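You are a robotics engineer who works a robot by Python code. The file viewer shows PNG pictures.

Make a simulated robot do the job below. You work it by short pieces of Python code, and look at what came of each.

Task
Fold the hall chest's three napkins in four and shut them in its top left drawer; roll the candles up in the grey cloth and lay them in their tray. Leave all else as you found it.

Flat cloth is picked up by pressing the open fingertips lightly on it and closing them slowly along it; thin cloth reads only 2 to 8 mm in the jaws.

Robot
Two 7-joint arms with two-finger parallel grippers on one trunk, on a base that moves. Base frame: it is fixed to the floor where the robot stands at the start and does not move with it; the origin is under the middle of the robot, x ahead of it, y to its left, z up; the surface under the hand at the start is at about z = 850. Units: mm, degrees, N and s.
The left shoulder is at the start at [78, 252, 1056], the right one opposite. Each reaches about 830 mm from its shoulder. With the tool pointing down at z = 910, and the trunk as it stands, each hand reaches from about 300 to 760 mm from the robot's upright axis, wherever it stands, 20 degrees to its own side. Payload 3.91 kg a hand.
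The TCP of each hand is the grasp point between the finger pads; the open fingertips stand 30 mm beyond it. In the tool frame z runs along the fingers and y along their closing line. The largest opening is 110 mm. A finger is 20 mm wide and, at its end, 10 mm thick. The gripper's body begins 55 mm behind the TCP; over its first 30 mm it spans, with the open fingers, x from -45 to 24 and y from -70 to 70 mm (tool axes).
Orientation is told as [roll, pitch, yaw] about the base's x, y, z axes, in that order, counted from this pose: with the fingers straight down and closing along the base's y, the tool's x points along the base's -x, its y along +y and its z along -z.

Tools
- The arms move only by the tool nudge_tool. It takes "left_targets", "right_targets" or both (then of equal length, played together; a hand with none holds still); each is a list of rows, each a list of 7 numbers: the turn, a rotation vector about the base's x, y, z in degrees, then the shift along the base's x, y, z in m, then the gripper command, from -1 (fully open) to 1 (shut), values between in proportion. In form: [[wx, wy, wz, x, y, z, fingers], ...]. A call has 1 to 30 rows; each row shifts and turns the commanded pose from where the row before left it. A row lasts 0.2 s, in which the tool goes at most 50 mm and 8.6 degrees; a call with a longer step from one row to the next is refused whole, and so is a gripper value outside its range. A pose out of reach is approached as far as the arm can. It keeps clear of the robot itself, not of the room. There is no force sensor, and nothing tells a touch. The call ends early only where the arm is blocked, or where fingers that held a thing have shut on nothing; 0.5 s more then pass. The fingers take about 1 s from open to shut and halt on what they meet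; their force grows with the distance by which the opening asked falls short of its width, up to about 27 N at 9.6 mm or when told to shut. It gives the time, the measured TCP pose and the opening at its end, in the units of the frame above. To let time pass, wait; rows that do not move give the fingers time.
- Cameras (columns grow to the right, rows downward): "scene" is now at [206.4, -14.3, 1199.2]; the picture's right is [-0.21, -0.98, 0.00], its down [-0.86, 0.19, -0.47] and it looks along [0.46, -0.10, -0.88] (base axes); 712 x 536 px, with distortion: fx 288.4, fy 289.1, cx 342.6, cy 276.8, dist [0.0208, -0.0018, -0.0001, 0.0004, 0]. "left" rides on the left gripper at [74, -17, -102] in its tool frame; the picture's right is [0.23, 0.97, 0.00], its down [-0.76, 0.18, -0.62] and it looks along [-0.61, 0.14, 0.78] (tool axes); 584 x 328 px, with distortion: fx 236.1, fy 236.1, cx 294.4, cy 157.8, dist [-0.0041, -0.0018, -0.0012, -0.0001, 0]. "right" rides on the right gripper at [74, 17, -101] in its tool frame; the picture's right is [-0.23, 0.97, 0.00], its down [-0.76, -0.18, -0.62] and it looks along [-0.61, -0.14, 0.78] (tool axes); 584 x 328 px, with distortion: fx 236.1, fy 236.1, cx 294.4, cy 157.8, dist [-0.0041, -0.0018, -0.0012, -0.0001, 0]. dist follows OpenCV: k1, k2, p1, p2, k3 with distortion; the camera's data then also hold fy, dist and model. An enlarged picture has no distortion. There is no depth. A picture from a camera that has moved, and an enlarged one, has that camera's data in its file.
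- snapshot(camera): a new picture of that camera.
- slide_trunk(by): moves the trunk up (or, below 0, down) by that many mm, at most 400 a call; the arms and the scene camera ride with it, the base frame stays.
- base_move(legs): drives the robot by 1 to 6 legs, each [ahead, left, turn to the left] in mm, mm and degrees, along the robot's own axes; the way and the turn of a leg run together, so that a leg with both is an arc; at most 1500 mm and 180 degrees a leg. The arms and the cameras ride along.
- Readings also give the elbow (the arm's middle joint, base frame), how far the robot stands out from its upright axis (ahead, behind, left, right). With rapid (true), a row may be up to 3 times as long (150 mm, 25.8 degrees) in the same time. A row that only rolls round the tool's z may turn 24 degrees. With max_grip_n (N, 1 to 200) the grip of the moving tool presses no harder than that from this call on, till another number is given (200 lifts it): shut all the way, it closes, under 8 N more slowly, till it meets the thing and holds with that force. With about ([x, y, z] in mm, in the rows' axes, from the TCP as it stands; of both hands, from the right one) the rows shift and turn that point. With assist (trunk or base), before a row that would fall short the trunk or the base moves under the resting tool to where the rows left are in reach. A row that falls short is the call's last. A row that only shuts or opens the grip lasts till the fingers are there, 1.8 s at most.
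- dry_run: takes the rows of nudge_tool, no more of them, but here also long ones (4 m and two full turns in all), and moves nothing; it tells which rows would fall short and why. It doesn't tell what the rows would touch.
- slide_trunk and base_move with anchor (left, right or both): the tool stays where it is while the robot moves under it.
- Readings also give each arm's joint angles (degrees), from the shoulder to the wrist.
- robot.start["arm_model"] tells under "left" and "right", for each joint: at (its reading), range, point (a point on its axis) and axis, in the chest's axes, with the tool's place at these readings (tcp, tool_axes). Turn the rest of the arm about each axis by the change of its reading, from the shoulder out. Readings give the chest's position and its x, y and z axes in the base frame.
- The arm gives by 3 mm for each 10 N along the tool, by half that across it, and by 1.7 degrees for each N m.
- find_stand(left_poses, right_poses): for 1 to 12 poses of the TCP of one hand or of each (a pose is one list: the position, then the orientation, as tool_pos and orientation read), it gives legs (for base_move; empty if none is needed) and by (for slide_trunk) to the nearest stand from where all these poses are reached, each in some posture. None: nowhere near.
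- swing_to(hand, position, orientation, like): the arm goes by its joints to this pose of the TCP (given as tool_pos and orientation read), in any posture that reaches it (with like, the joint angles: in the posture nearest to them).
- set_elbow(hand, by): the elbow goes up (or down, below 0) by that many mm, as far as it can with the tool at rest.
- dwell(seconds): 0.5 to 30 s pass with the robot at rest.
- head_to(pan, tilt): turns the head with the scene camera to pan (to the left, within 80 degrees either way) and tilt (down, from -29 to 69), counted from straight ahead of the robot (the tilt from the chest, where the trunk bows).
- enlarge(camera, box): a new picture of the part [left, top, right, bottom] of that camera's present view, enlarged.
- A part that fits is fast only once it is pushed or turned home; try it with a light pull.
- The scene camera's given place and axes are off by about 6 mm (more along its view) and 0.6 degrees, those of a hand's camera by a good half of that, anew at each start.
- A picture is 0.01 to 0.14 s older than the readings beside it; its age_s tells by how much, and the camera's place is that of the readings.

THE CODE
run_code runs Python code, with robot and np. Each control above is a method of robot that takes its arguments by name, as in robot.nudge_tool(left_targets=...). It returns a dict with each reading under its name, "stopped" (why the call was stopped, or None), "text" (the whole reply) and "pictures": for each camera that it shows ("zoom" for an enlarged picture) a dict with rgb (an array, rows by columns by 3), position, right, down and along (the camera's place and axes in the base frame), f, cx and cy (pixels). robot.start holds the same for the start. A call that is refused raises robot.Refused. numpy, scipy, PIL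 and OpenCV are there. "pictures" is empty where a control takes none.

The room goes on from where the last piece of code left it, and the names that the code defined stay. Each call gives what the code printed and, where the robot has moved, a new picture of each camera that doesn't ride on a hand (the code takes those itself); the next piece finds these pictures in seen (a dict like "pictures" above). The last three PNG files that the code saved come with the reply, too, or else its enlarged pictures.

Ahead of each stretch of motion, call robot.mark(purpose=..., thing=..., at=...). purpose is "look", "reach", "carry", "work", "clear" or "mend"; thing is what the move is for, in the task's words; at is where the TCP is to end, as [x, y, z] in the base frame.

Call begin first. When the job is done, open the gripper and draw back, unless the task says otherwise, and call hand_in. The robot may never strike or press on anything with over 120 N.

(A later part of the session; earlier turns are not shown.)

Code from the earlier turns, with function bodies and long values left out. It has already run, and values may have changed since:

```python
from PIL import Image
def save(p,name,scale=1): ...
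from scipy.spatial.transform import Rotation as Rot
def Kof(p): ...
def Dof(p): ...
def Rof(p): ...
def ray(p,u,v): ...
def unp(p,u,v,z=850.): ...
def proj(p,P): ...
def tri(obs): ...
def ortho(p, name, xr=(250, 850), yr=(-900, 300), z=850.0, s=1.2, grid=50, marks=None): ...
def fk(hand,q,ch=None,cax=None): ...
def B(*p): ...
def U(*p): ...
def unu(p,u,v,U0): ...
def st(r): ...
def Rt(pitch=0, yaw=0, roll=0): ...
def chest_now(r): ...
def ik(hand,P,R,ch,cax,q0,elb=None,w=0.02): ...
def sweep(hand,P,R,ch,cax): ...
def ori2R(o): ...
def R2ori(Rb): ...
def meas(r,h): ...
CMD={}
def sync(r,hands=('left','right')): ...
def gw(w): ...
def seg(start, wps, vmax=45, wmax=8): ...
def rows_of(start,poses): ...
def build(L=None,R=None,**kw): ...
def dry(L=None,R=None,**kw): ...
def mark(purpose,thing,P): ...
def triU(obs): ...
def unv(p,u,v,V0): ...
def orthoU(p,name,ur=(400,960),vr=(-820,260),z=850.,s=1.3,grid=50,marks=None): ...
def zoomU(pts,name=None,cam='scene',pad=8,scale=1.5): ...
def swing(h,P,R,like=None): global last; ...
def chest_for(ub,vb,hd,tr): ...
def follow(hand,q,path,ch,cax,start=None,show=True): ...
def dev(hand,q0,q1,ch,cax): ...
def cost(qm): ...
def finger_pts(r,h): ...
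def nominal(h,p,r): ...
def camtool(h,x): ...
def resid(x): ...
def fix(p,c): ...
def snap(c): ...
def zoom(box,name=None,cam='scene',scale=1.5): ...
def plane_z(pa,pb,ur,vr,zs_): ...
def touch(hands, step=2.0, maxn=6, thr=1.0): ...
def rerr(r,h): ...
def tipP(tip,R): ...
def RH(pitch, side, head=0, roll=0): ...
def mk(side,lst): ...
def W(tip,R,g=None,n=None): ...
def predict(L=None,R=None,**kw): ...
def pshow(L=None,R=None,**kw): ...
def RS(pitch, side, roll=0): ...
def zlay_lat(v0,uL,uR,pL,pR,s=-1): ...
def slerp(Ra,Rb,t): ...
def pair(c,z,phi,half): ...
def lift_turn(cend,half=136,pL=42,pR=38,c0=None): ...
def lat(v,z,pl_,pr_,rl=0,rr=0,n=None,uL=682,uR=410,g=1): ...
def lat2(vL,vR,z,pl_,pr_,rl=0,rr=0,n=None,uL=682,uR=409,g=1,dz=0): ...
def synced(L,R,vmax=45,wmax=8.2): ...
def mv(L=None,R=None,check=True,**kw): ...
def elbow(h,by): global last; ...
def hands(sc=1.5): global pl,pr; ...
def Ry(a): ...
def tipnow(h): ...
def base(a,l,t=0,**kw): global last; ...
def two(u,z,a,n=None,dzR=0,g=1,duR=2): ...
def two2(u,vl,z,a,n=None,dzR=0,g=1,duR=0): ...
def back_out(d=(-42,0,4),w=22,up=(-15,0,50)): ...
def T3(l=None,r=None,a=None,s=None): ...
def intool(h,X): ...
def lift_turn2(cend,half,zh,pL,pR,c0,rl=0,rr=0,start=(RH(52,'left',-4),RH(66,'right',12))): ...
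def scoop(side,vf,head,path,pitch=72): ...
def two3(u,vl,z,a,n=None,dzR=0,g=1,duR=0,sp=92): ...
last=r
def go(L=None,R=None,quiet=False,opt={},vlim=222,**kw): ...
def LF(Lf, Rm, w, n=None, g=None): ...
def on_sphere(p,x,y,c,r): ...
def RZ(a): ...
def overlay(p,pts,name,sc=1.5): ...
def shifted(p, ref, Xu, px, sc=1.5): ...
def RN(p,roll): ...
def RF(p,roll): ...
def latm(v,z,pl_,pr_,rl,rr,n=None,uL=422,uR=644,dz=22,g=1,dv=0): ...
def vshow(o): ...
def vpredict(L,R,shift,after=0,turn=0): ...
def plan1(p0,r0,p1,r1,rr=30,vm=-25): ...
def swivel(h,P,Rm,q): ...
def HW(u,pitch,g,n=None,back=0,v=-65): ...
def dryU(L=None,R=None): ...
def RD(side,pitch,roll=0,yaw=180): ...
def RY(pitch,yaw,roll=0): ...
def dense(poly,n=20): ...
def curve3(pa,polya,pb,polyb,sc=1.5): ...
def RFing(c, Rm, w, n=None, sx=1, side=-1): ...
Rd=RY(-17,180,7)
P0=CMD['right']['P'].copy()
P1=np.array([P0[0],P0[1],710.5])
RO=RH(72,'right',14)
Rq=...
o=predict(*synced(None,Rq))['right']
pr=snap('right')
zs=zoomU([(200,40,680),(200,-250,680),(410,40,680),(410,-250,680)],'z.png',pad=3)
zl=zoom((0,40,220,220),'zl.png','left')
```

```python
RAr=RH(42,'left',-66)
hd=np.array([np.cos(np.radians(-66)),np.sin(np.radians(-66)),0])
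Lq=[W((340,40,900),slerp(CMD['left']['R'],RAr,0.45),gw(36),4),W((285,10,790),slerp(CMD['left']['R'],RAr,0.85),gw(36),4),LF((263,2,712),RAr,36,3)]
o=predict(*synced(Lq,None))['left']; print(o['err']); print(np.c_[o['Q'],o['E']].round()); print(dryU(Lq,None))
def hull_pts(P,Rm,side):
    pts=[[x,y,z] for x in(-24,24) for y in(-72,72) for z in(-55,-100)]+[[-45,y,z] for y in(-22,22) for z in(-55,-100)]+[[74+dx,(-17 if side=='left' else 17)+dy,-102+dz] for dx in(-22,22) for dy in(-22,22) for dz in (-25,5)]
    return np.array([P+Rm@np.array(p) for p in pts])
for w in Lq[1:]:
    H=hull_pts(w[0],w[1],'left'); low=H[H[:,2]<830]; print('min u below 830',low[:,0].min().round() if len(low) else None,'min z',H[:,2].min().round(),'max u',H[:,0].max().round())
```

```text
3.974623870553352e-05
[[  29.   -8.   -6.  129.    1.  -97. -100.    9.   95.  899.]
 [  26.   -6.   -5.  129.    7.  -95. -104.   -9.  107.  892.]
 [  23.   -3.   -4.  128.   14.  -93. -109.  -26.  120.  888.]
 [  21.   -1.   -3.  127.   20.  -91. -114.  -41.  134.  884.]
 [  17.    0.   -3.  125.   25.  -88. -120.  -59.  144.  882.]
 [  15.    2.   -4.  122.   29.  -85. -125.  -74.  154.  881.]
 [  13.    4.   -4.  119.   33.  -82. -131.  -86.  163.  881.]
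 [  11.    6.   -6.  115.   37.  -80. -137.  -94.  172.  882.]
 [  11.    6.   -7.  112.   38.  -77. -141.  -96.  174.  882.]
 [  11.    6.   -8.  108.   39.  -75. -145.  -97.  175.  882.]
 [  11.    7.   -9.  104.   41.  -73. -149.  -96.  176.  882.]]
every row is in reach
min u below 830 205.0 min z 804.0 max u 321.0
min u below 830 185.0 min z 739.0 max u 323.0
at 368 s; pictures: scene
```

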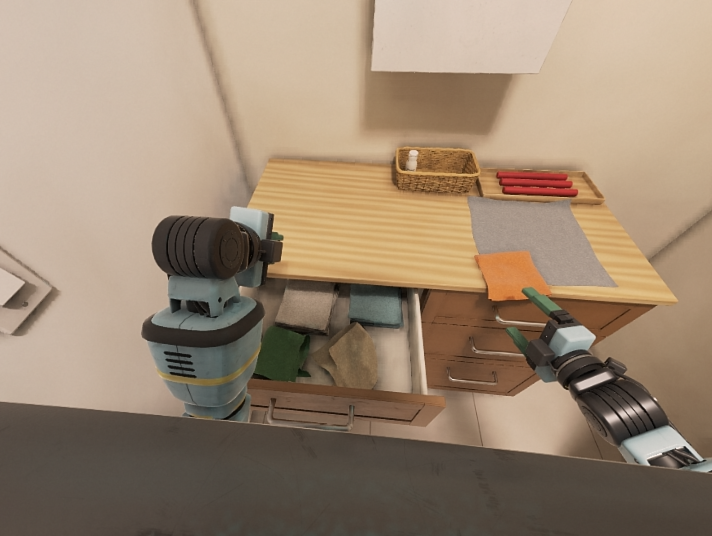

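```python
st(last)
ps=snap('scene'); save(ps,'s0.png',1.5)
z1=zoomU([(190,200,680),(190,-260,680),(430,200,680),(430,-260,680)],'z1.png')
pl=snap('left'); save(pl,'l0.png',1.5)
```

```text
stopped None; time_s 367.6; robot x, y, heading [-137.7, -97.4, -5.4]; stands out [530.0, 280.0, 320.0, 540.0]; chest position [-118.1, -99.2, 1220.7]; chest axes [[0.951, -0.0862, -0.2969], [0.0903, 0.9959, 0.0001], [0.2957, -0.0269, 0.9549]]; trunk travel left (down, up) [-469.0, 45.0]; head pan, tilt [5.0, 51.9]; 
left uvz [ 363.9   61.5 1006.7] ori [44.9, -0.2, -103.3] w 26.6 elbow [ 28.  83. 908.] q [33.2, -9.7, -6.9, 128.1, -6.0, -99.9, -95.2]
right uvz [ 337.9 -438.2  870.1] ori [-72.1, -0.2, 98.6] w 96.2 elbow [-128. -578.  964.] q [1.5, 41.5, -8.3, 114.0, 11.2, -17.5, -63.3]
at 368 s; pictures: s0.png, z1.png, l0.png
```

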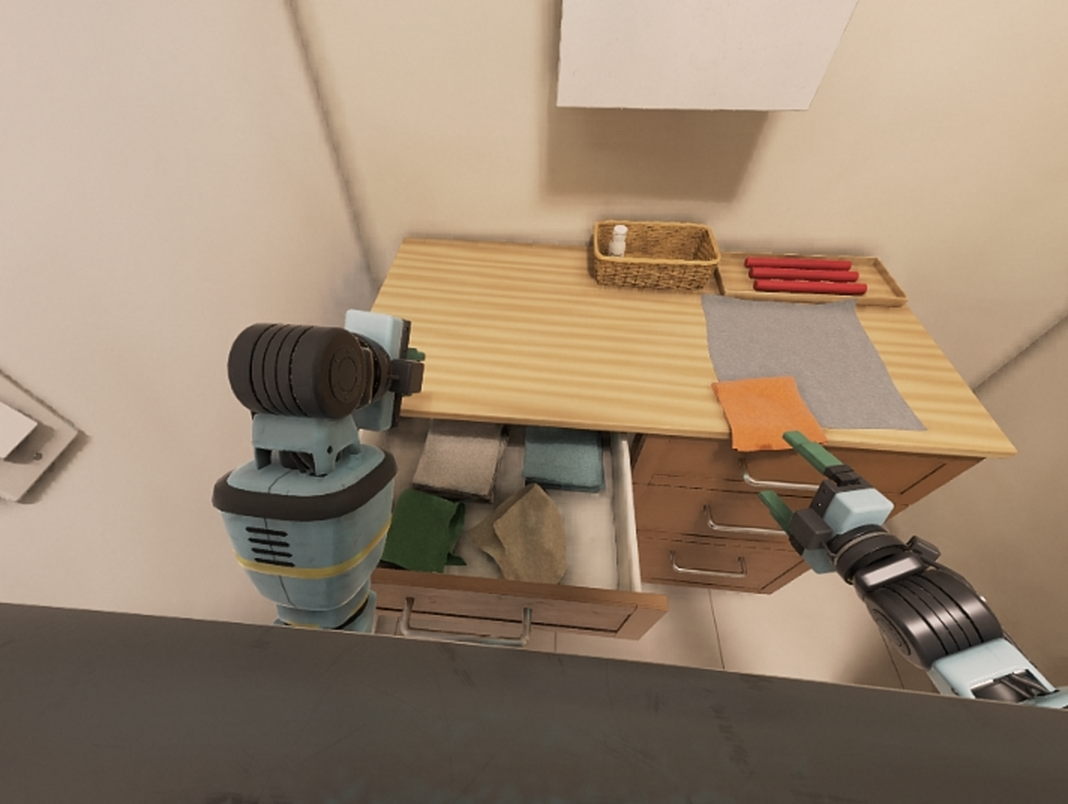

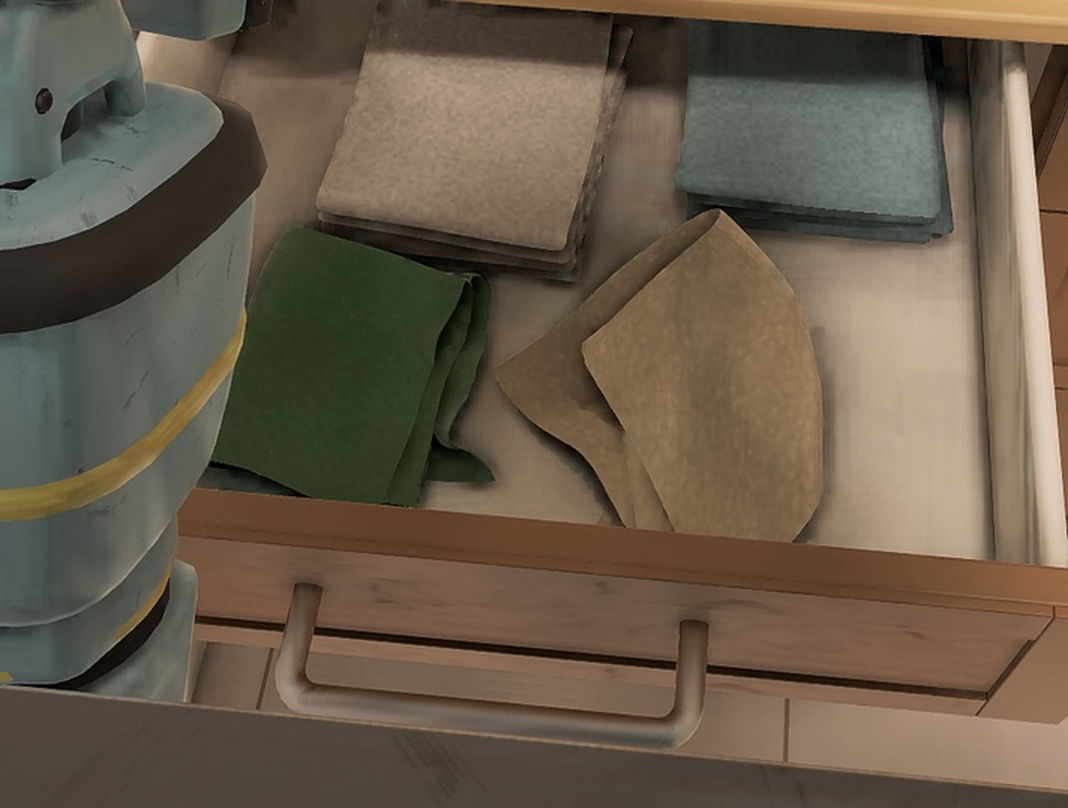

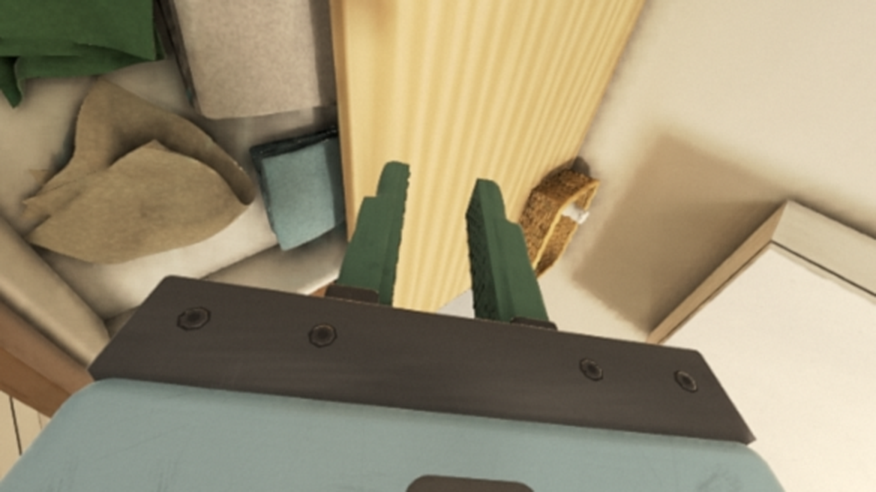

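```python
def foldpath(head,p=40):
    Rm=RH(p,'left',head)
    return [W((330,20,900),RH(p,'left',head*0.7),gw(36)),W((280,-5,740),Rm,gw(36)),W((285,-30,697),Rm,gw(36)),W((295,-60,1010),Rm,1),W((300,-225,840),Rm,1),W((295,-75,690),Rm,1)]
for head in (-75,-90):
  for sh,tn in [((0,0,0),0),((0,-120,0),0),((0,-200,0),0),((0,-120,0),-15),((0,0,0),-20),((0,0,0),-30),((-60,-60,0),-20),((0,0,-80),-20)]:
    o=vpredict(foldpath(head),None,sh,1,tn)['left']
    Q=o['Q'];print(head,sh,tn,'err',round(o['err'],1),'q7',Q[:,6].min().round(),'q6',Q[:,5].min().round(),Q[:,5].max().round(),'q5',Q[:,4].min().round(),Q[:,4].max().round(),'q4',Q[:,3].min().round(),Q[:,3].max().round(),'q2',Q[:,1].min().round(),'elbow v',o['E'][:,1].min().round(),o['E'][:,1].max().round(),'end',o['E'][-1].round(),'wr',o['Wr'][-1].round(),Q[-1].round())
```

```text
-75 (0, 0, 0) 0 err 0.0 q7 -159.0 q6 -112.0 -63.0 q5 1.0 53.0 q4 87.0 128.0 q2 -8.0 elbow v 94.0 198.0 end [-16. 198. 894.] wr [258.  62. 859.] [  26.   12.  -29.   87.   47.  -63. -145.]
-75 (0, -120, 0) 0 err 0.0 q7 -169.0 q6 -112.0 -69.0 q5 4.0 69.0 q4 89.0 129.0 q2 -6.0 elbow v 55.0 143.0 end [-40. 128. 902.] wr [259.  62. 859.] [  21.   20.  -16.   89.   57.  -69. -158.]
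-75 (0, -200, 0) 0 err 0.0 q7 -169.0 q6 -107.0 -64.0 q5 6.0 87.0 q4 85.0 129.0 q2 -5.0 elbow v 40.0 183.0 end [-35. 119. 936.] wr [259.  62. 859.] [  23.   34.  -21.   85.   73.  -64. -163.]
-75 (0, -120, 0) -15 err 0.0 q7 -169.0 q6 -112.0 -67.0 q5 4.0 76.0 q4 100.0 136.0 q2 -5.0 elbow v 64.0 154.0 end [-36. 139. 909.] wr [259.  62. 859.] [   3.   22.    2.  100.   59.  -67. -157.]
-75 (0, 0, 0) -20 err 1.3 q7 -159.0 q6 -112.0 -56.0 q5 1.0 61.0 q4 103.0 141.0 q2 -7.0 elbow v 94.0 240.0 end [ 11. 240. 906.] wr [258.  62. 859.] [   7.   23.  -14.  103.   47.  -56. -137.]
-75 (0, 0, 0) -30 err 29.9 q7 -169.0 q6 -112.0 -62.0 q5 1.0 71.0 q4 108.0 141.0 q2 -14.0 elbow v 32.0 199.0 end [-16. 196. 902.] wr [258.  62. 859.] [  -5.   11.    7.  108.   45.  -62. -147.]
-75 (-60, -60, 0) -20 err 0.0 q7 -167.0 q6 -112.0 -65.0 q5 3.0 67.0 q4 94.0 130.0 q2 -6.0 elbow v 78.0 163.0 end [-30. 163. 901.] wr [258.  62. 859.] [  11.   20.   -0.   94.   55.  -65. -152.]
-75 (0, 0, -80) -20 err 9.4 q7 -145.0 q6 -112.0 -57.0 q5 1.0 76.0 q4 117.0 141.0 q2 -7.0 elbow v 92.0 297.0 end [ 59. 297. 863.] wr [258.  62. 859.] [  11.   38.  -22.  117.   49.  -57. -117.]
-90 (0, 0, 0) 0 err 0.0 q7 -169.0 q6 -112.0 -71.0 q5 2.0 64.0 q4 80.0 128.0 q2 -8.0 elbow v 95.0 195.0 end [ 18. 195. 903.] wr [295.  66. 859.] [  32.   12.  -30.   80.   55.  -71. -161.]
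-90 (0, -120, 0) 0 err 0.8 q7 -169.0 q6 -108.0 -54.0 q5 4.0 99.0 q4 81.0 129.0 q2 -6.0 elbow v 87.0 284.0 end [ 48. 210. 975.] wr [295.  66. 859.] [  44.   38.  -56.   81.   87.  -54. -165.]
-90 (0, -200, 0) 0 err 23.9 q7 -169.0 q6 -111.0 -57.0 q5 6.0 104.0 q4 81.0 129.0 q2 -6.0 elbow v 57.0 224.0 end [ 29. 163. 993.] wr [290.  55. 868.] [  41.   45.  -51.   81.   90.  -57. -169.]
-90 (0, -120, 0) -15 err 0.0 q7 -169.0 q6 -110.0 -55.0 q5 4.0 99.0 q4 93.0 132.0 q2 -6.0 elbow v 87.0 291.0 end [ 49. 217. 968.] wr [295.  66. 859.] [  15.   45.  -24.   93.   80.  -55. -163.]
-90 (0, 0, 0) -20 err 0.0 q7 -169.0 q6 -112.0 -66.0 q5 2.0 72.0 q4 97.0 135.0 q2 -7.0 elbow v 95.0 228.0 end [ 36. 228. 904.] wr [295.  66. 859.] [  12.   23.  -12.   97.   56.  -66. -155.]
-90 (0, 0, 0) -30 err 3.4 q7 -169.0 q6 -112.0 -65.0 q5 2.0 77.0 q4 103.0 141.0 q2 -6.0 elbow v 95.0 231.0 end [ 39. 231. 912.] wr [295.  66. 859.] [  -0.   22.    0.  103.   57.  -65. -155.]
-90 (-60, -60, 0) -20 err 0.0 q7 -169.0 q6 -106.0 -69.0 q5 3.0 81.0 q4 87.0 130.0 q2 -6.0 elbow v 91.0 219.0 end [ 17. 186. 919.] wr [295.  66. 859.] [  18.   28.   -9.   87.   66.  -69. -164.]
-90 (0, 0, -80) -20 err 0.0 q7 -156.0 q6 -112.0 -68.0 q5 2.0 85.0 q4 111.0 139.0 q2 -7.0 elbow v 94.0 276.0 end [ 68. 276. 852.] wr [295.  66. 859.] [  14.   34.  -17.  111.   60.  -68. -139.]
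at 368 s; pictures: none, as the robot has not moved
```

```python
def RB(p,head,d): return RH(p,'right',head)@Rot.from_euler('y',d,degrees=True).as_matrix()
def panel_d(X):
    X=np.atleast_2d(X); lo=np.array([170,-280,600.]); hi=np.array([200,225,825.])
    return np.linalg.norm(np.maximum(0,np.maximum(lo-X,X-hi)),axis=1)
def table_d(X):
    X=np.atleast_2d(X); lo=np.array([425,-789,800.]); hi=np.array([930,232,849.])
    return np.linalg.norm(np.maximum(0,np.maximum(lo-X,X-hi)),axis=1)
def armrep(h,P,Rm,ch,cax,q0,elb=None):
    q,e,pts=ik(h,P,Rm,ch,cax,q0,elb,w=0.2)
    fa=np.array([pts[3]+(pts[5]-pts[3])*t for t in np.linspace(0.1,0.85,12)])
    H=hull_pts(P,Rm,h)
    return q,dict(err=round(e,1),q=q.round(),elbow=pts[3].round(),wr=pts[5].round(),fore=panel_d(fa).min().round(),hull_panel=panel_d(H).min().round(),hull_table=table_d(H).min().round(),wr_table=table_d(pts[5:7]).min().round(),hull_z=H[:,2].min().round())
ch,cax=chest_now(last)
for sh in [(0,0,0),(0,-160,0),(0,-160,40)]:
  for (p,hd,d) in [(40,-75,25),(40,-70,30),(40,-85,15)]:
    Rm=RB(p,hd,d); q=np.array([30,20,-30,90,50,-60,20.])
    print(sh,p,hd,d,'z axis',Rm[:,2].round(2))
    for tip in [(285,-30,697),(300,-225,840),(295,-75,690)]:
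        q,o=armrep('left',tipP(tip,Rm),Rm,ch+np.array(sh),cax,q,elb=np.array([60,200,1000.])); print('   ',tip,o)
```

```text
., -78.,  23.]), 'elbow': array([ 75., 234., 939.]), 'wr': array([347., 123., 843.]), 'fore': np.float64(67.0), 'hull_panel': np.float64(31.0), 'hull_table': np.float64(60.0), 'wr_table': np.float64(78.0), 'hull_z': np.float64(698.0)}
    (300, -225, 840) {'err': np.float64(0.0), 'q': array([ 58.,   5., -53.,  73.,  78., -76.,  54.]), 'elbow': array([143., 145., 975.]), 'wr': array([361., -72., 986.]), 'fore': np.float64(151.0), 'hull_panel': np.float64(90.0), 'hull_table': np.float64(67.0), 'wr_table': np.float64(128.0), 'hull_z': np.float64(841.0)}
    (295, -75, 690) {'err': np.float64(0.0), 'q': array([ 50.,  15., -51.,  58.,  86., -72.,  23.]), 'elbow': array([101., 209., 949.]), 'wr': array([357.,  78., 836.]), 'fore': np.float64(73.0), 'hull_panel': np.float64(41.0), 'hull_table': np.float64(53.0), 'wr_table': np.float64(68.0), 'hull_z': np.float64(691.0)}
(0, 0, 0) 40 -85 15 z axis [-0.2  -0.64 -0.74]
    (285, -30, 697) {'err': np.float64(0.0), 'q': array([ 42.,  22., -43.,  73.,  76., -74.,  20.]), 'elbow': array([ 64., 247., 937.]), 'wr': array([330., 111., 860.]), 'fore': np.float64(70.0), 'hull_panel': np.float64(17.0), 'hull_table': np.float64(68.0), 'wr_table': np.float64(96.0), 'hull_z': np.float64(709.0)}
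    (300, -225, 840) {'err': np.float64(0.0), 'q': array([ 58.,   5., -54.,  78.,  70., -76.,  50.]), 'elbow': array([141., 146., 973.]), 'wr': array([ 345.,  -84., 1003.]), 'fore': np.float64(151.0), 'hull_panel': np.float64(96.0), 'hull_table': np.float64(72.0), 'wr_table': np.float64(145.0), 'hull_z': np.float64(852.0)}
    (295, -75, 690) {'err': np.float64(0.0), 'q': array([ 48.,  18., -52.,  67.,  79., -69.,  22.]), 'elbow': array([ 90., 223., 945.]), 'wr': array([340.,  66., 853.]), 'fore': np.float64(75.0), 'hull_panel': np.float64(27.0), 'hull_table': np.float64(59.0), 'wr_table': np.float64(85.0), 'hull_z': np.float64(702.0)}
(0, -160, 0) 40 -75 25 z axis [-0.26 -0.67 -0.69]
    (285, -30, 697) {'err': np.float64(0.0), 'q': array([ 52.,  40., -59.,  61., 106., -74.,   5.]), 'elbow': array([  78.,  176., 1000.]), 'wr': array([342., 118., 850.]), 'fore': np.float64(92.0), 'hull_panel': np.float64(26.0), 'hull_table': np.float64(61.0), 'wr_table': np.float64(83.0), 'hull_z': np.float64(702.0)}
    (300, -225, 840) {'err': np.float64(0.1), 'q': array([ 60.,  30., -58.,  88.,  93., -73.,  46.]), 'elbow': array([ 126.,  128., 1005.]), 'wr': array([357., -77., 993.]), 'fore': np.float64(176.0), 'hull_panel': np.float64(92.0), 'hull_table': np.float64(68.0), 'wr_table': np.float64(134.0), 'hull_z': np.float64(845.0)}
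    (295, -75, 690) {'err': np.float64(0.0), 'q': array([ 55.,  35., -64.,  60., 107., -71.,   8.]), 'elbow': array([ 96., 153., 996.]), 'wr': array([352.,  73., 843.]), 'fore': np.float64(93.0), 'hull_panel': np.float64(36.0), 'hull_table': np.float64(54.0), 'wr_table': np.float64(73.0), 'hull_z': np.float64(695.0)}
(0, -160, 0) 40 -70 30 z axis [-0.28 -0.69 -0.66]
    (285, -30, 697) {'err': np.float64(0.0), 'q': array([ 53.,  38., -60.,  57., 109., -76.,   6.]), 'elbow': array([ 84., 169., 999.]), 'wr': array([347., 123., 843.]), 'fore': np.float64(91.0), 'hull_panel': np.float64(31.0), 'hull_table': np.float64(60.0), 'wr_table': np.float64(78.0), 'hull_z': np.float64(698.0)}
    (300, -225, 840) {'err': np.float64(0.1), 'q': array([ 60.,  30., -58.,  86.,  97., -73.,  46.]), 'elbow': array([ 126.,  127., 1005.]), 'wr': array([361., -72., 986.]), 'fore': np.float64(173.0), 'hull_panel': np.float64(90.0), 'hull_table': np.float64(67.0), 'wr_table': np.float64(128.0), 'hull_z': np.float64(841.0)}
    (295, -75, 690) {'err': np.float64(0.1), 'q': array([ 56.,  34., -65.,  56., 110., -73.,   8.]), 'elbow': array([101., 146., 995.]), 'wr': array([356.,  78., 836.]), 'fore': np.float64(92.0), 'hull_panel': np.float64(41.0), 'hull_table': np.float64(53.0), 'wr_table': np.float64(69.0), 'hull_z': np.float64(691.0)}
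(0, -160, 0) 40 -85 15 z axis [-0.2  -0.64 -0.74]
    (285, -30, 697) {'err': np.float64(0.0), 'q': array([ 50.,  42., -58.,  68., 102., -70.,   3.]), 'elbow': array([  67.,  187., 1002.]), 'wr': array([330., 111., 860.]), 'fore': np.float64(93.0), 'hull_panel': np.float64(17.0), 'hull_table': np.float64(68.0), 'wr_table': np.float64(96.0), 'hull_z': np.float64(709.0)}
    (300, -225, 840) {'err': np.float64(0.1), 'q': array([ 60.,  31., -58.,  92.,  88., -72.,  43.]), 'elbow': array([ 123.,  131., 1004.]), 'wr': array([ 345.,  -84., 1003.]), 'fore': np.float64(179.0), 'hull_panel': np.float64(96.0), 'hull_table': np.float64(72.0), 'wr_table': np.float64(145.0), 'hull_z': np.float64(852.0)}
    (295, -75, 690) {'err': np.float64(0.0), 'q': array([ 53.,  38., -64.,  67., 102., -66.,   6.]), 'elbow': array([ 86., 165., 997.]), 'wr': array([340.,  66., 853.]), 'fore': np.float64(93.0), 'hull_panel': np.float64(27.0), 'hull_table': np.float64(59.0), 'wr_table': np.float64(85.0), 'hull_z': np.float64(702.0)}
(0, -160, 40) 40 -75 25 z axis [-0.26 -0.67 -0.69]
    (285, -30, 697) {'err': np.float64(0.1), 'q': array([ 51.,  33., -56.,  49., 103., -76.,  -2.]), 'elbow': array([  85.,  143., 1020.]), 'wr': array([342., 118., 850.]), 'fore': np.float64(99.0), 'hull_panel': np.float64(26.0), 'hull_table': np.float64(61.0), 'wr_table': np.float64(83.0), 'hull_z': np.float64(702.0)}
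    (300, -225, 840) {'err': np.float64(0.1), 'q': array([ 56.,  27., -56.,  82.,  90., -74.,  40.]), 'elbow': array([ 115.,  112., 1025.]), 'wr': array([357., -77., 993.]), 'fore': np.float64(187.0), 'hull_panel': np.float64(92.0), 'hull_table': np.float64(68.0), 'wr_table': np.float64(134.0), 'hull_z': np.float64(845.0)}
    (295, -75, 690) {'err': np.float64(0.1), 'q': array([ 53.,  29., -61.,  47., 104., -72.,   0.]), 'elbow': array([ 101.,  119., 1017.]), 'wr': array([352.,  73., 843.]), 'fore': np.float64(101.0), 'hull_panel': np.float64(36.0), 'hull_table': np.float64(54.0), 'wr_table': np.float64(73.0), 'hull_z': np.float64(695.0)}
(0, -160, 40) 40 -70 30 z axis [-0.28 -0.69 -0.66]
    (285, -30, 697) {'err': np.float64(0.1), 'q': array([ 52.,  31., -56.,  44., 105., -78.,  -2.]), 'elbow': array([  94.,  133., 1020.]), 'wr': array([346., 123., 843.]), 'fore': np.float64(99.0), 'hull_panel': np.float64(31.0), 'hull_table': np.float64(60.0), 'wr_table': np.float64(79.0), 'hull_z': np.float64(698.0)}
    (300, -225, 840) {'err': np.float64(0.1), 'q': array([ 56.,  27., -56.,  80.,  93., -74.,  41.]), 'elbow': array([ 116.,  111., 1025.]), 'wr': array([361., -72., 986.]), 'fore': np.float64(184.0), 'hull_panel': np.float64(90.0), 'hull_table': np.float64(67.0), 'wr_table': np.float64(128.0), 'hull_z': np.float64(841.0)}
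    (295, -75, 690) {'err': np.float64(0.1), 'q': array([ 54.,  27., -61.,  42., 107., -75.,  -0.]), 'elbow': array([ 108.,  109., 1017.]), 'wr': array([356.,  78., 836.]), 'fore': np.float64(102.0), 'hull_panel': np.float64(41.0), 'hull_table': np.float64(53.0), 'wr_table': np.float64(69.0), 'hull_z': np.float64(691.0)}
(0, -160, 40) 40 -85 15 z axis [-0.2  -0.64 -0.74]
    (285, -30, 697) {'err': np.float64(0.0), 'q': array([ 48.,  36., -55.,  57.,  99., -71.,  -4.]), 'elbow': array([  70.,  158., 1020.]), 'wr': array([330., 111., 860.]), 'fore': np.float64(98.0), 'hull_panel': np.float64(17.0), 'hull_table': np.float64(68.0), 'wr_table': np.float64(96.0), 'hull_z': np.float64(709.0)}
    (300, -225, 840) {'err': np.float64(0.1), 'q': array([ 55.,  28., -56.,  87.,  85., -72.,  38.]), 'elbow': array([ 111.,  116., 1024.]), 'wr': array([ 345.,  -84., 1003.]), 'fore': np.float64(190.0), 'hull_panel': np.float64(96.0), 'hull_table': np.float64(72.0), 'wr_table': np.float64(145.0), 'hull_z': np.float64(852.0)}
    (295, -75, 690) {'err': np.float64(0.1), 'q': array([ 51.,  32., -60.,  56., 100., -67.,  -1.]), 'elbow': array([  88.,  136., 1017.]), 'wr': array([340.,  66., 853.]), 'fore': np.float64(100.0), 'hull_panel': np.float64(27.0), 'hull_table': np.float64(59.0), 'wr_table': np.float64(85.0), 'hull_z': np.float64(702.0)}
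at 368 s; pictures: none, as the robot has not moved
```

```python
RBe=RB(40,-72,20)
mark('mend','beige napkin',tipP((290,25,810),RBe))
base(0,-170,0,anchor='both')
st(last)
L=[W((345,40,940),slerp(CMD['left']['R'],RBe,0.6),gw(32)),W((305,25,850),RBe,gw(36))]
pshow(L,None); print(dryU(L,None))
```

```text
base None [-127.6 -277.     0. ] -5.2 tips [384.8  61.2 985.6] [ 365.7 -428.4  861.8] w 26.6 96.2
stopped None; time_s 371.6; robot x, y, heading [-152.6, -264.0, -5.2]; stands out [530.0, 280.0, 450.0, 390.0]; chest position [-133.1, -265.5, 1220.0]; chest axes [[0.9505, -0.0863, -0.2984], [0.0903, 0.9959, -0.0003], [0.2973, -0.0267, 0.9544]]; trunk travel left (down, up) [-469.0, 45.0]; head pan, tilt [5.0, 51.9]; 
left uvz [ 363.8   64.2 1006.8] ori [45.0, -0.2, -103.3] w 26.6 elbow [ 41.   9. 909.] q [35.7, 4.1, 18.6, 125.9, 17.8, -102.7, -107.1]
right uvz [ 338.1 -435.3  871.1] ori [-72.0, -0.2, 98.6] w 96.2 elbow [-118. -603.  889.] q [7.2, 14.4, -19.6, 117.8, -8.7, -32.8, -70.4]
left max err 0.0 elbow v -1.0 180.0 min z 913.0 end [ 33. 148. 955.] q end [  37.   31.   -1.   85.   77. -110.   23.]
every row is in reach
at 372 s; pictures: scene
```

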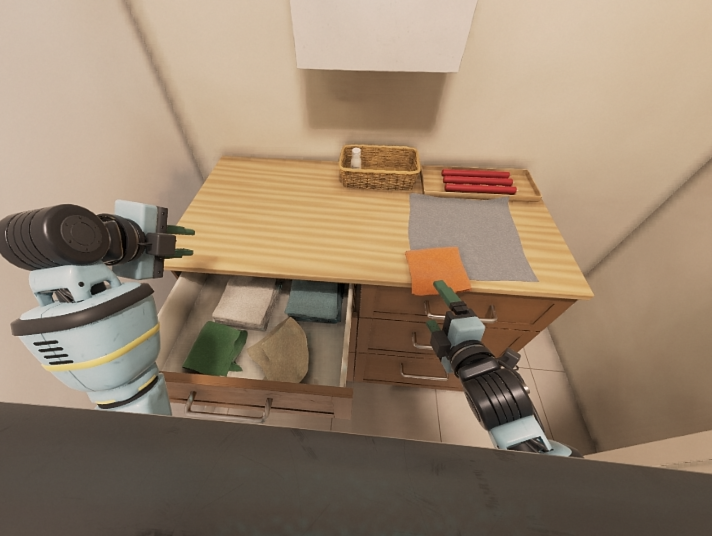

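```python
z2=zoomU([(190,60,680),(190,-260,680),(430,60,680),(430,-260,680)],'z2.png')
R0=CMD['left']['R']
for mid,end in [((345,-40,930),(295,-10,800)),((350,-60,950),(295,-30,810)),((340,-20,880),(290,0,780))]:
    L=[W(mid,slerp(R0,RBe,0.6),gw(32)),W(end,RBe,gw(36))]
    L_,_=synced(L,None); o=predict(L_,None)['left']; print(mid,end); print(np.c_[o['E'],o['Q']].round()[::2]); 
    ps_=build(L_,None)['left']; print('hull',min(panel_d(hull_pts(P,Rm,'left')).min() for P,Rm,g in ps_).round(),min(table_d(hull_pts(P,Rm,'left')).min() for P,Rm,g in ps_).round())
```

```text
(345, -40, 930) (295, -10, 800)
[[  52.   -4.  912.   38.    2.   17.  125.   13. -107. -101.]
 [  54.   58.  924.   38.   14.    5.  123.   20. -112.  -71.]
 [  64.  125.  958.   43.   27.   -8.  119.   36. -112.  -40.]
 [  79.  144.  980.   47.   32.  -16.  114.   47. -112.  -19.]
 [  90.  144.  988.   50.   32.  -20.  109.   56. -112.   -3.]
 [  81.  139.  978.   48.   31.  -17.  104.   61. -111.    7.]
 [  57.  136.  960.   42.   30.  -12.   99.   65. -109.   12.]
 [  36.  131.  946.   37.   28.   -7.   92.   68. -107.   17.]
 [  18.  124.  935.   33.   27.   -2.   85.   71. -105.   20.]]
hull 67.0 71.0
(350, -60, 950) (295, -30, 810)
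[[  54.   -4.  913.   38.    2.   17.  125.   13. -108. -101.]
 [  58.   70.  929.   39.   16.    3.  123.   22. -112.  -68.]
 [  74.  132.  968.   45.   29.  -12.  119.   38. -112.  -36.]
 [  93.  147.  993.   51.   33.  -20.  114.   50. -112.  -15.]
 [ 107.  144. 1002.   55.   32.  -24.  109.   58. -112.    1.]
 [  97.  139.  990.   52.   31.  -22.  105.   64. -111.   12.]
 [  69.  139.  969.   45.   31.  -16.  100.   67. -108.   17.]
 [  42.  136.  952.   38.   30.  -11.   95.   71. -105.   21.]
 [  18.  130.  938.   33.   28.   -7.   88.   74. -102.   25.]]
hull 67.0 74.0
(340, -20, 880) (290, 0, 780)
[[  48.   -3.  910.   37.    2.   17.  125.   13. -106. -101.]
 [  51.   13.  913.   37.    5.   11.  122.   12. -112.  -82.]
 [  48.   93.  933.   38.   21.   -2.  118.   28. -112.  -49.]
 [  56.  118.  949.   41.   26.   -9.  113.   39. -112.  -28.]
 [  61.  121.  954.   42.   27.  -11.  107.   46. -112.  -13.]
 [  56.  115.  947.   40.   26.   -9.  102.   52. -112.   -3.]
 [  41.  107.  936.   37.   24.   -4.   96.   55. -112.    3.]
 [  29.   99.  927.   34.   22.    1.   89.   58. -112.    8.]
 [  18.   92.  920.   32.   20.    7.   82.   61. -111.   13.]]
hull 62.0 67.0
at 372 s; pictures: z2.png
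```

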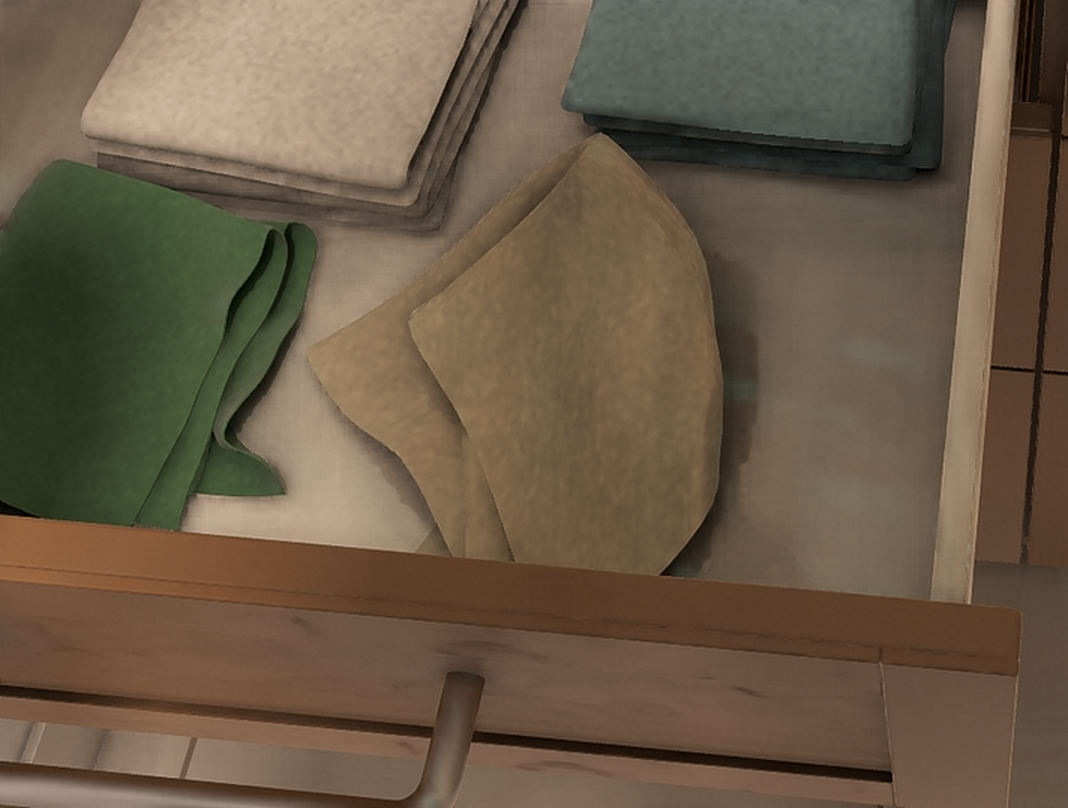

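```python
for nm,a,b in [('low far',(497,368),(308,352)),('up far',(583,345),(410,320)),('apex',(718,210),(598,133)),('green tip',(493,481),(284,492)),('blue corner',(677,187),(563,104)),('grey corner',(318,209),(82,130))]:
    print(nm,triU([(z1,a[0]/1.5,a[1]/1.5),(z2,b[0]/1.5,b[1]/1.5)]))
print(curve3(z1,[(505,392),(522,412),(540,428),(575,448),(590,470),(605,500),(618,520)],z2,[(308,352),(320,385),(350,420),(395,450),(412,490),(432,520),(452,555)]))
print(curve3(z1,[(590,375),(608,410),(625,440),(645,475),(662,505)],z2,[(410,320),(420,350),(445,395),(468,435),(490,485),(513,560)]))
elbow('left',55)
L=[W((345,-40,930),slerp(R0,RBe,0.6),gw(32)),W((295,-10,810),RBe,gw(36))]
L_,_=synced(L,None); o=predict(L_,None)['left'];print(np.c_[o['E'],o['Q']].round()[::2])
```

```text
low far (array([305.4,   1.4, 690.6]), array([1.1, 1.1]))
up far (array([309.6, -43.1, 718.1]), array([1.1, 1.1]))
apex (array([ 374.2, -104.8,  750.3]), array([0.2, 0.2]))
green tip (array([250.8,  -5.1, 688.4]), array([0.6, 0.6]))
blue corner (array([398.5, -82.7, 727.8]), array([0.2, 0.2]))
grey corner (array([372.1, 103.4, 723.3]), array([0.8, 0.8]))
[[295.9  -3.9 686.6   0.1]
 [286.4 -14.  686.7   0. ]
 [279.9 -23.8 684.    0.1]
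 [268.  -43.2 693.5   0.1]
 [255.9 -52.2 699.5   0. ]
 [247.4 -60.  684.3   0.1]
 [239.2 -67.2 682.    0.1]]
[[300.8 -47.3 705.7   0. ]
 [289.1 -57.2 692.1   0.1]
 [278.1 -66.6 682.3   0.2]
 [261.5 -78.2 682.4   0.2]
 [245.2 -87.9 691.2   0.1]]
left elbow [ -3. 179. 963.] q [ 30.  38.  -0. 126.  36. -86. -75.] None
[[  13.  166.  959.   33.   35.   -2.  125.   35.  -92.  -68.]
 [  43.  138.  953.   38.   30.   -5.  123.   33. -104.  -55.]
 [  65.  126.  958.   43.   28.   -8.  119.   36. -112.  -40.]
 [  79.  145.  980.   48.   32.  -16.  114.   47. -112.  -19.]
 [  90.  145.  988.   50.   32.  -20.  109.   56. -112.   -3.]
 [  82.  140.  978.   48.   31.  -17.  104.   61. -111.    7.]
 [  59.  137.  961.   42.   30.  -12.   99.   65. -110.   13.]
 [  38.  132.  947.   37.   29.   -7.   93.   69. -108.   18.]
 [  19.  126.  935.   33.   27.   -2.   86.   72. -106.   22.]]
at 373 s; pictures: scene
```

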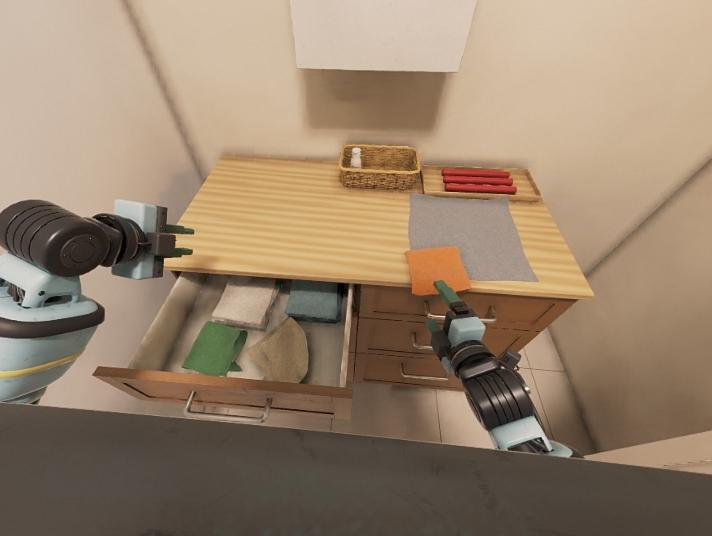

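```python
def rep(L,h='left',step=2):
    L_,R_=synced(L if h=='left' else None,L if h=='right' else None); o=predict(L_,R_)[h]; print(np.c_[o['E'],o['Q']].round()[::step].astype(int),o['Q'][-1].round(),'err',round(o['err'],1))
    ps_=build(L_,R_)[h]; print('hull',min(panel_d(hull_pts(P,Rm,h)).min() for P,Rm,g in ps_).round(),min(table_d(hull_pts(P,Rm,h)).min() for P,Rm,g in ps_).round(),'tip-table',min(table_d(P+Rm[:,2]*30).min() for P,Rm,g in ps_).round())
Rmid=RH(55,'left',-30)@Rot.from_euler('z',0,degrees=True).as_matrix()
for s in (90,-90):
    Rm=RH(52,'left',-32)@Rot.from_euler('z',s,degrees=True).as_matrix(); print(s,Rm[:,0].round(2))
Rmid=RH(52,'left',-32)@Rot.from_euler('z',90,degrees=True).as_matrix()
L=[W((370,-50,890),Rmid,gw(32)),W((320,-50,820),RB(48,-55,5),gw(36)),W((295,-15,765),RBe,gw(36))]
rep(L)
```

```text
90 [ 0.52 -0.33  0.79]
-90 [-0.52  0.33 -0.79]
[[ -11  185  965   28   39   -2  126   36  -82  -80]
 [ -25  198  972   26   42   -5  127   36  -74  -92]
 [ -34  210  982   24   46   -9  127   35  -66 -103]
 [ -37  222  994   24   49  -14  126   35  -59 -115]
 [ -35  231 1006   25   52  -20  125   36  -52 -127]
 [ -28  238 1017   27   54  -26  123   36  -47 -140]
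 [ -17  242 1026   31   56  -34  121   38  -44 -153]
 [ -11  250 1040   35   59  -40  120   40  -38 -168]
 [  15  271 1099   56   67  -70  118   35  -23 -169]
 [  39  274 1137   78   69  -97  115   25  -12 -169]
 [  56  271 1157   91   67 -114  113   12   -5 -169]
 [  68  267 1168   97   65 -122  110   -2    0 -169]
 [  76  262 1173  100   63 -126  108  -17    4 -169]
 [  84  258 1175  101   62 -129  107  -32    7 -169]
 [  85  252 1144   89   61 -114   94  -41   31 -169]
 [  79  232 1082   69   55  -84   80  -57   58 -169]] [  69.   55.  -84.   80.  -57.   58. -169.] err 0.0
hull 37.0 65.0 tip-table 69.0
at 373 s; pictures: none, as the robot has not moved
```

```python
Rmid=RH(52,'left',-32)@Rot.from_euler('z',-90,degrees=True).as_matrix()
L=[W((365,-50,900),Rmid,gw(32)),W((335,-50,825),RB(46,-50,8)@Rot.from_euler('z',15,degrees=True).as_matrix(),gw(36)),W((295,-15,765),RBe,gw(36))]
rep(L)
```

```text
[[  -3  164  952   30   35    1  126   37  -87  -70]
 [  -6  133  931   28   28    2  125   36  -88  -60]
 [ -14   99  912   26   21    5  125   36  -87  -51]
 [ -26   62  897   24   15    7  124   35  -86  -43]
 [ -40   23  886   21    7    9  123   35  -84  -36]
 [ -43   -5  883   20    2   11  121   35  -85  -27]
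 [ -34  -19  884   22    0   14  118   35  -91  -18]
 [ -24  -30  886   24   -3   18  115   36  -96   -9]
 [ -14  -40  888   26   -5   22  110   37 -101    0]
 [  -5  -48  891   27   -6   26  106   38 -105    9]
 [  13   -5  896   31    1   23   94   42 -112    8]
 [  26   63  912   33   14   10   80   54 -112   10]] [  33.   14.   10.   80.   54. -112.   10.] err 0.0
hull 57.0 65.0 tip-table 74.0
at 373 s; pictures: none, as the robot has not moved
```

```python
mark('mend','beige napkin',tipP((295,-15,765),RBe))
r=mv(L[:2],None); st(last); pl=snap('left'); save(pl,'l0.png',1.5)
```

```text
left t 377.6 at [323.9 -31.4 846.3] err [-0.6 -0.5  0.7] rot err [0.1 0.1 0. ] w 35.7 elbow [-11. -35. 889.] q [  26.   -4.   23.  106.   40. -103.   11.]
stopped None; time_s 377.6; robot x, y, heading [-152.6, -264.2, -5.2]; stands out [510.0, 280.0, 420.0, 390.0]; chest position [-132.9, -265.7, 1219.6]; chest axes [[0.9502, -0.0862, -0.2994], [0.0903, 0.9959, 0.0], [0.2981, -0.0271, 0.9541]]; trunk travel left (down, up) [-469.0, 45.0]; head pan, tilt [5.0, 51.9]; 
left uvz [323.9 -31.4 846.3] ori [-46.2, -5.3, 18.6] w 35.7 elbow [-11. -35. 889.] q [26.2, -3.8, 23.3, 105.7, 40.3, -102.7, 11.2]
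right uvz [ 337.9 -436.2  870.9] ori [-72.0, -0.2, 98.6] w 96.2 elbow [-118. -603.  889.] q [7.2, 14.5, -19.6, 117.9, -8.7, -32.8, -70.4]
at 378 s; pictures: scene, l0.png
```

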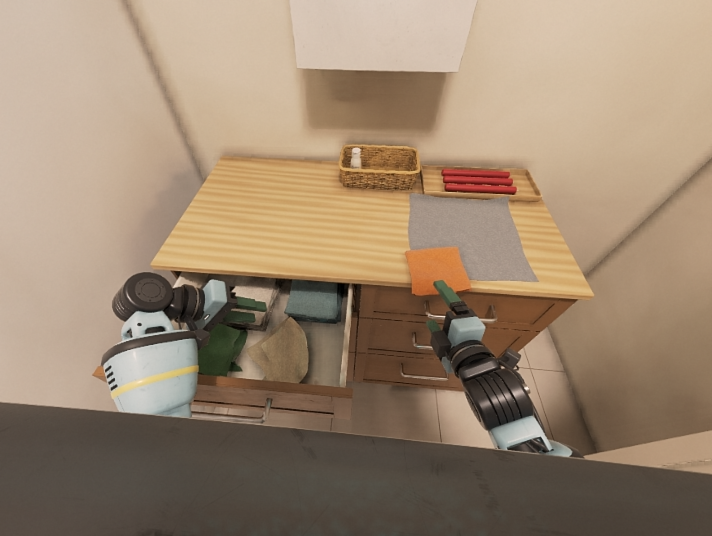

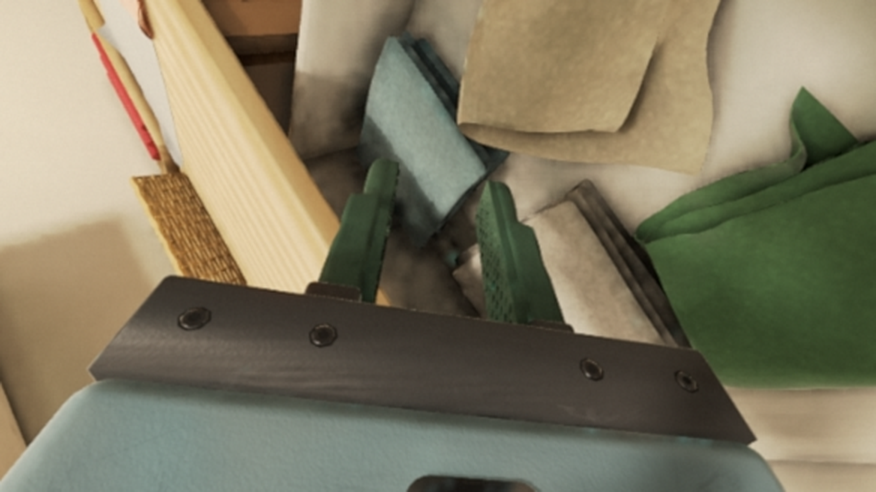

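```python
pl_a=pl
elbow('left',95)
L=[W((285,-8,750),RBe,gw(36))]
rep(L,step=1)
```

```text
left elbow [-26. 211. 986.] q [ 26.  47. -24. 106.  76. -55.  40.] None
[[-18 209 987  28  47 -25 100  83 -61  33]
 [ -8 205 986  31  46 -26  93  87 -67  27]
 [  5 199 985  34  45 -28  86  90 -74  22]
 [ 20 190 983  37  43 -31  78  92 -81  16]] [ 37.  43. -31.  78.  92. -81.  16.] err 0.0
hull 39.0 73.0 tip-table 102.0
at 380 s; pictures: scene
```

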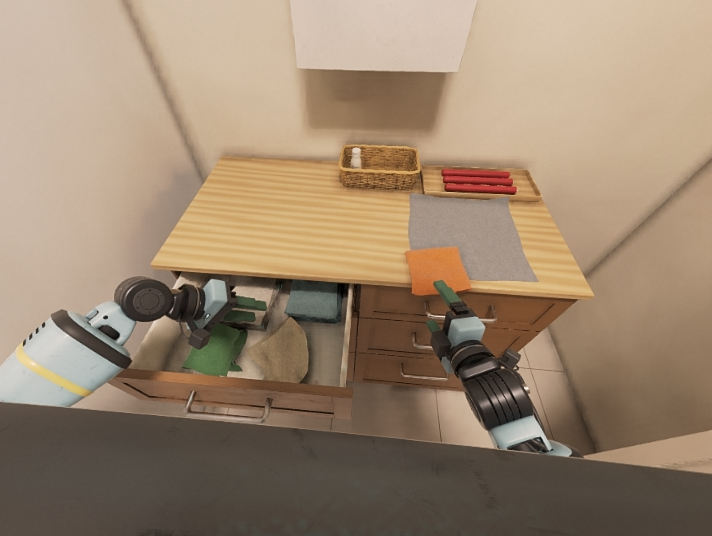

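```python
r=mv(L,None); pl=snap('left'); save(pl,'l0.png',1.5); pl_b=pl
zl=zoom((230,0,480,150),'zl.png','left')
```

```text
left t 381.0 at [288.9  11.7 771.8] err [-0.3 -0.7  0.2] rot err [ 0.1 -0.1 -0. ] w 35.7 elbow [ 20. 193. 985.] q [ 37.  43. -32.  79.  92. -80.  17.]
at 381 s; pictures: scene, l0.png, zl.png
```

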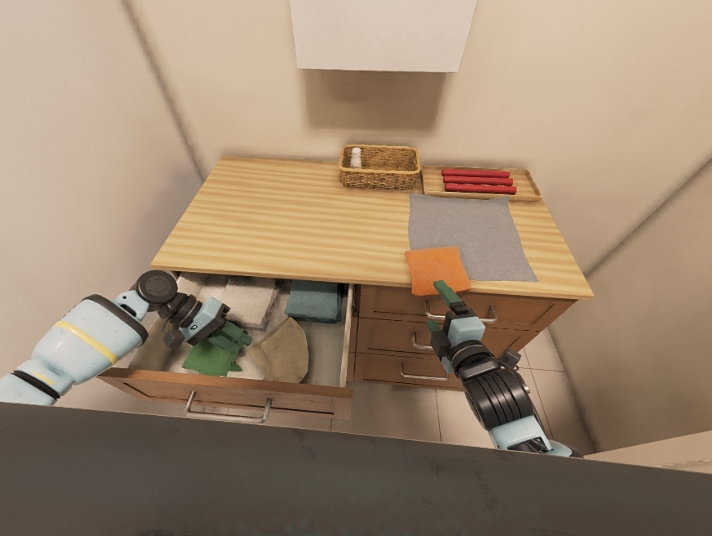

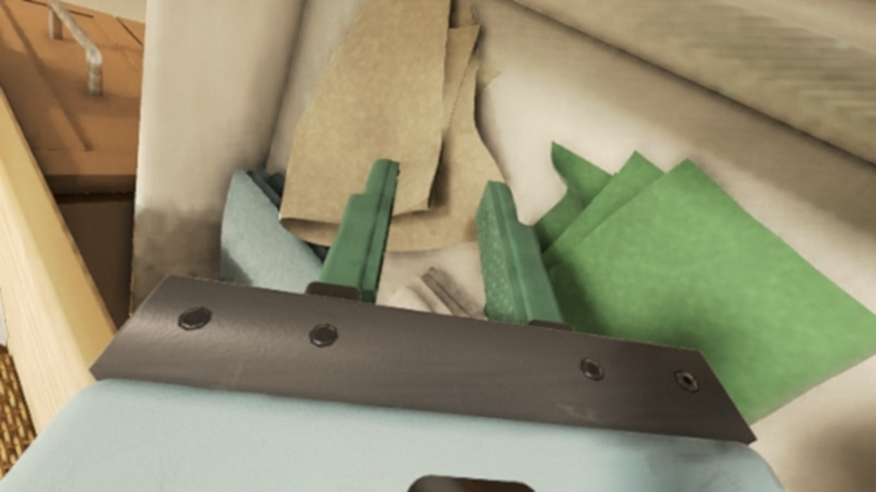

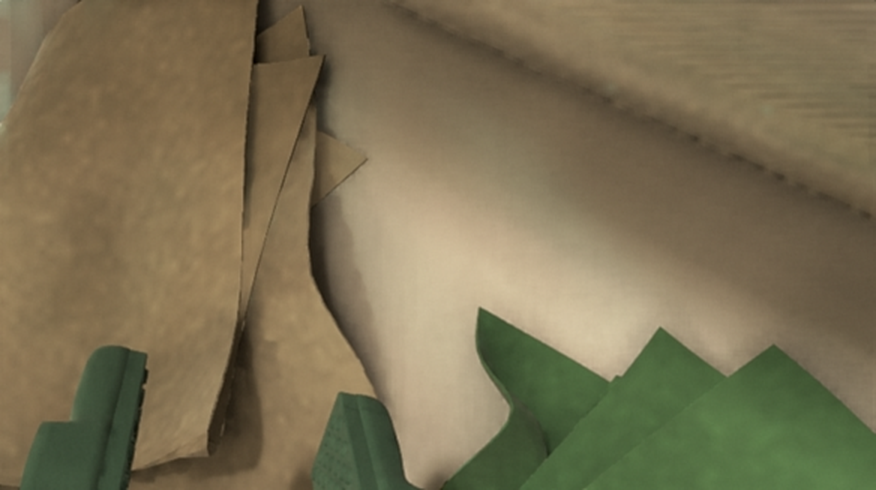

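```python
def T(*obs): return triU([(p,x/1.5,y/1.5) for p,x,y in obs])
zl2=zoom((230,70,360,180),'zl2.png','left')
print('up far',T((pl_a,620,131),(zl,210,457)),T((pl_a,620,131),(zl,210,457),(z2,410,320),(z1,583,345)))
print('apex',T((pl_a,459,124),(pl_b,280,218)))
print('green tip',T((pl_a,804,87),(zl,480,308)))
print('tri corner floor',U(unp(zl,366/1.5,158/1.5,677)),U(unp(zl,315/1.5,205/1.5,677)),U(unp(zl,318/1.5,131/1.5,677)))
print('upper edge',curve3(pl_a,[(628,118),(636,100),(645,70),(655,40),(660,15)],zl,[(210,457),(222,440),(232,380),(243,320),(245,200),(250,80),(258,0)]))
print('lower edge',curve3(pl_a,[(704,160),(711,130),(712,100),(707,60),(710,30),(717,5)],zl,[(400,470),(375,392),(355,352),(330,310),(312,275),(310,220),(316,130),(316,100)]))
Image.fromarray(pl_a['rgb']).crop((290,0,500,130)).resize((1050,650),Image.LANCZOS).save('pa.png')
```

```text
up far (array([318.4, -34.4, 704.1]), array([0.4, 0.4])) (array([319.9, -37.5, 697.7]), array([2.5, 1.9, 2.8, 3.7]))
apex (array([368.2, -98.4, 750.8]), array([1.7, 1.7]))
green tip (array([253. ,   0.8, 685.3]), array([1., 1.]))
tri corner floor [236.41413582 -49.8899192  677.        ] [252.75738279 -57.22092927 677.        ] [236.543662   -66.88386228 677.        ]
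upper edge [[313.  -38.  697.9   0.1]
 [304.8 -43.2 695.    0. ]
 [295.7 -54.3 684.3   0.1]
 [284.4 -63.8 678.9   0.2]
 [277.  -73.3 672.5   0.1]]
lower edge [[299.6   5.5 682.3   3. ]
 [295.5  -5.8 667.8   0.1]
 [285.9 -19.2 668.3   0.1]
 [274.7 -37.4 674.8   0. ]
 [264.8 -47.2 682.    0.1]
 [257.1 -54.5 679.7   0.1]]
at 381 s; pictures: zl2.png, pa.png
```

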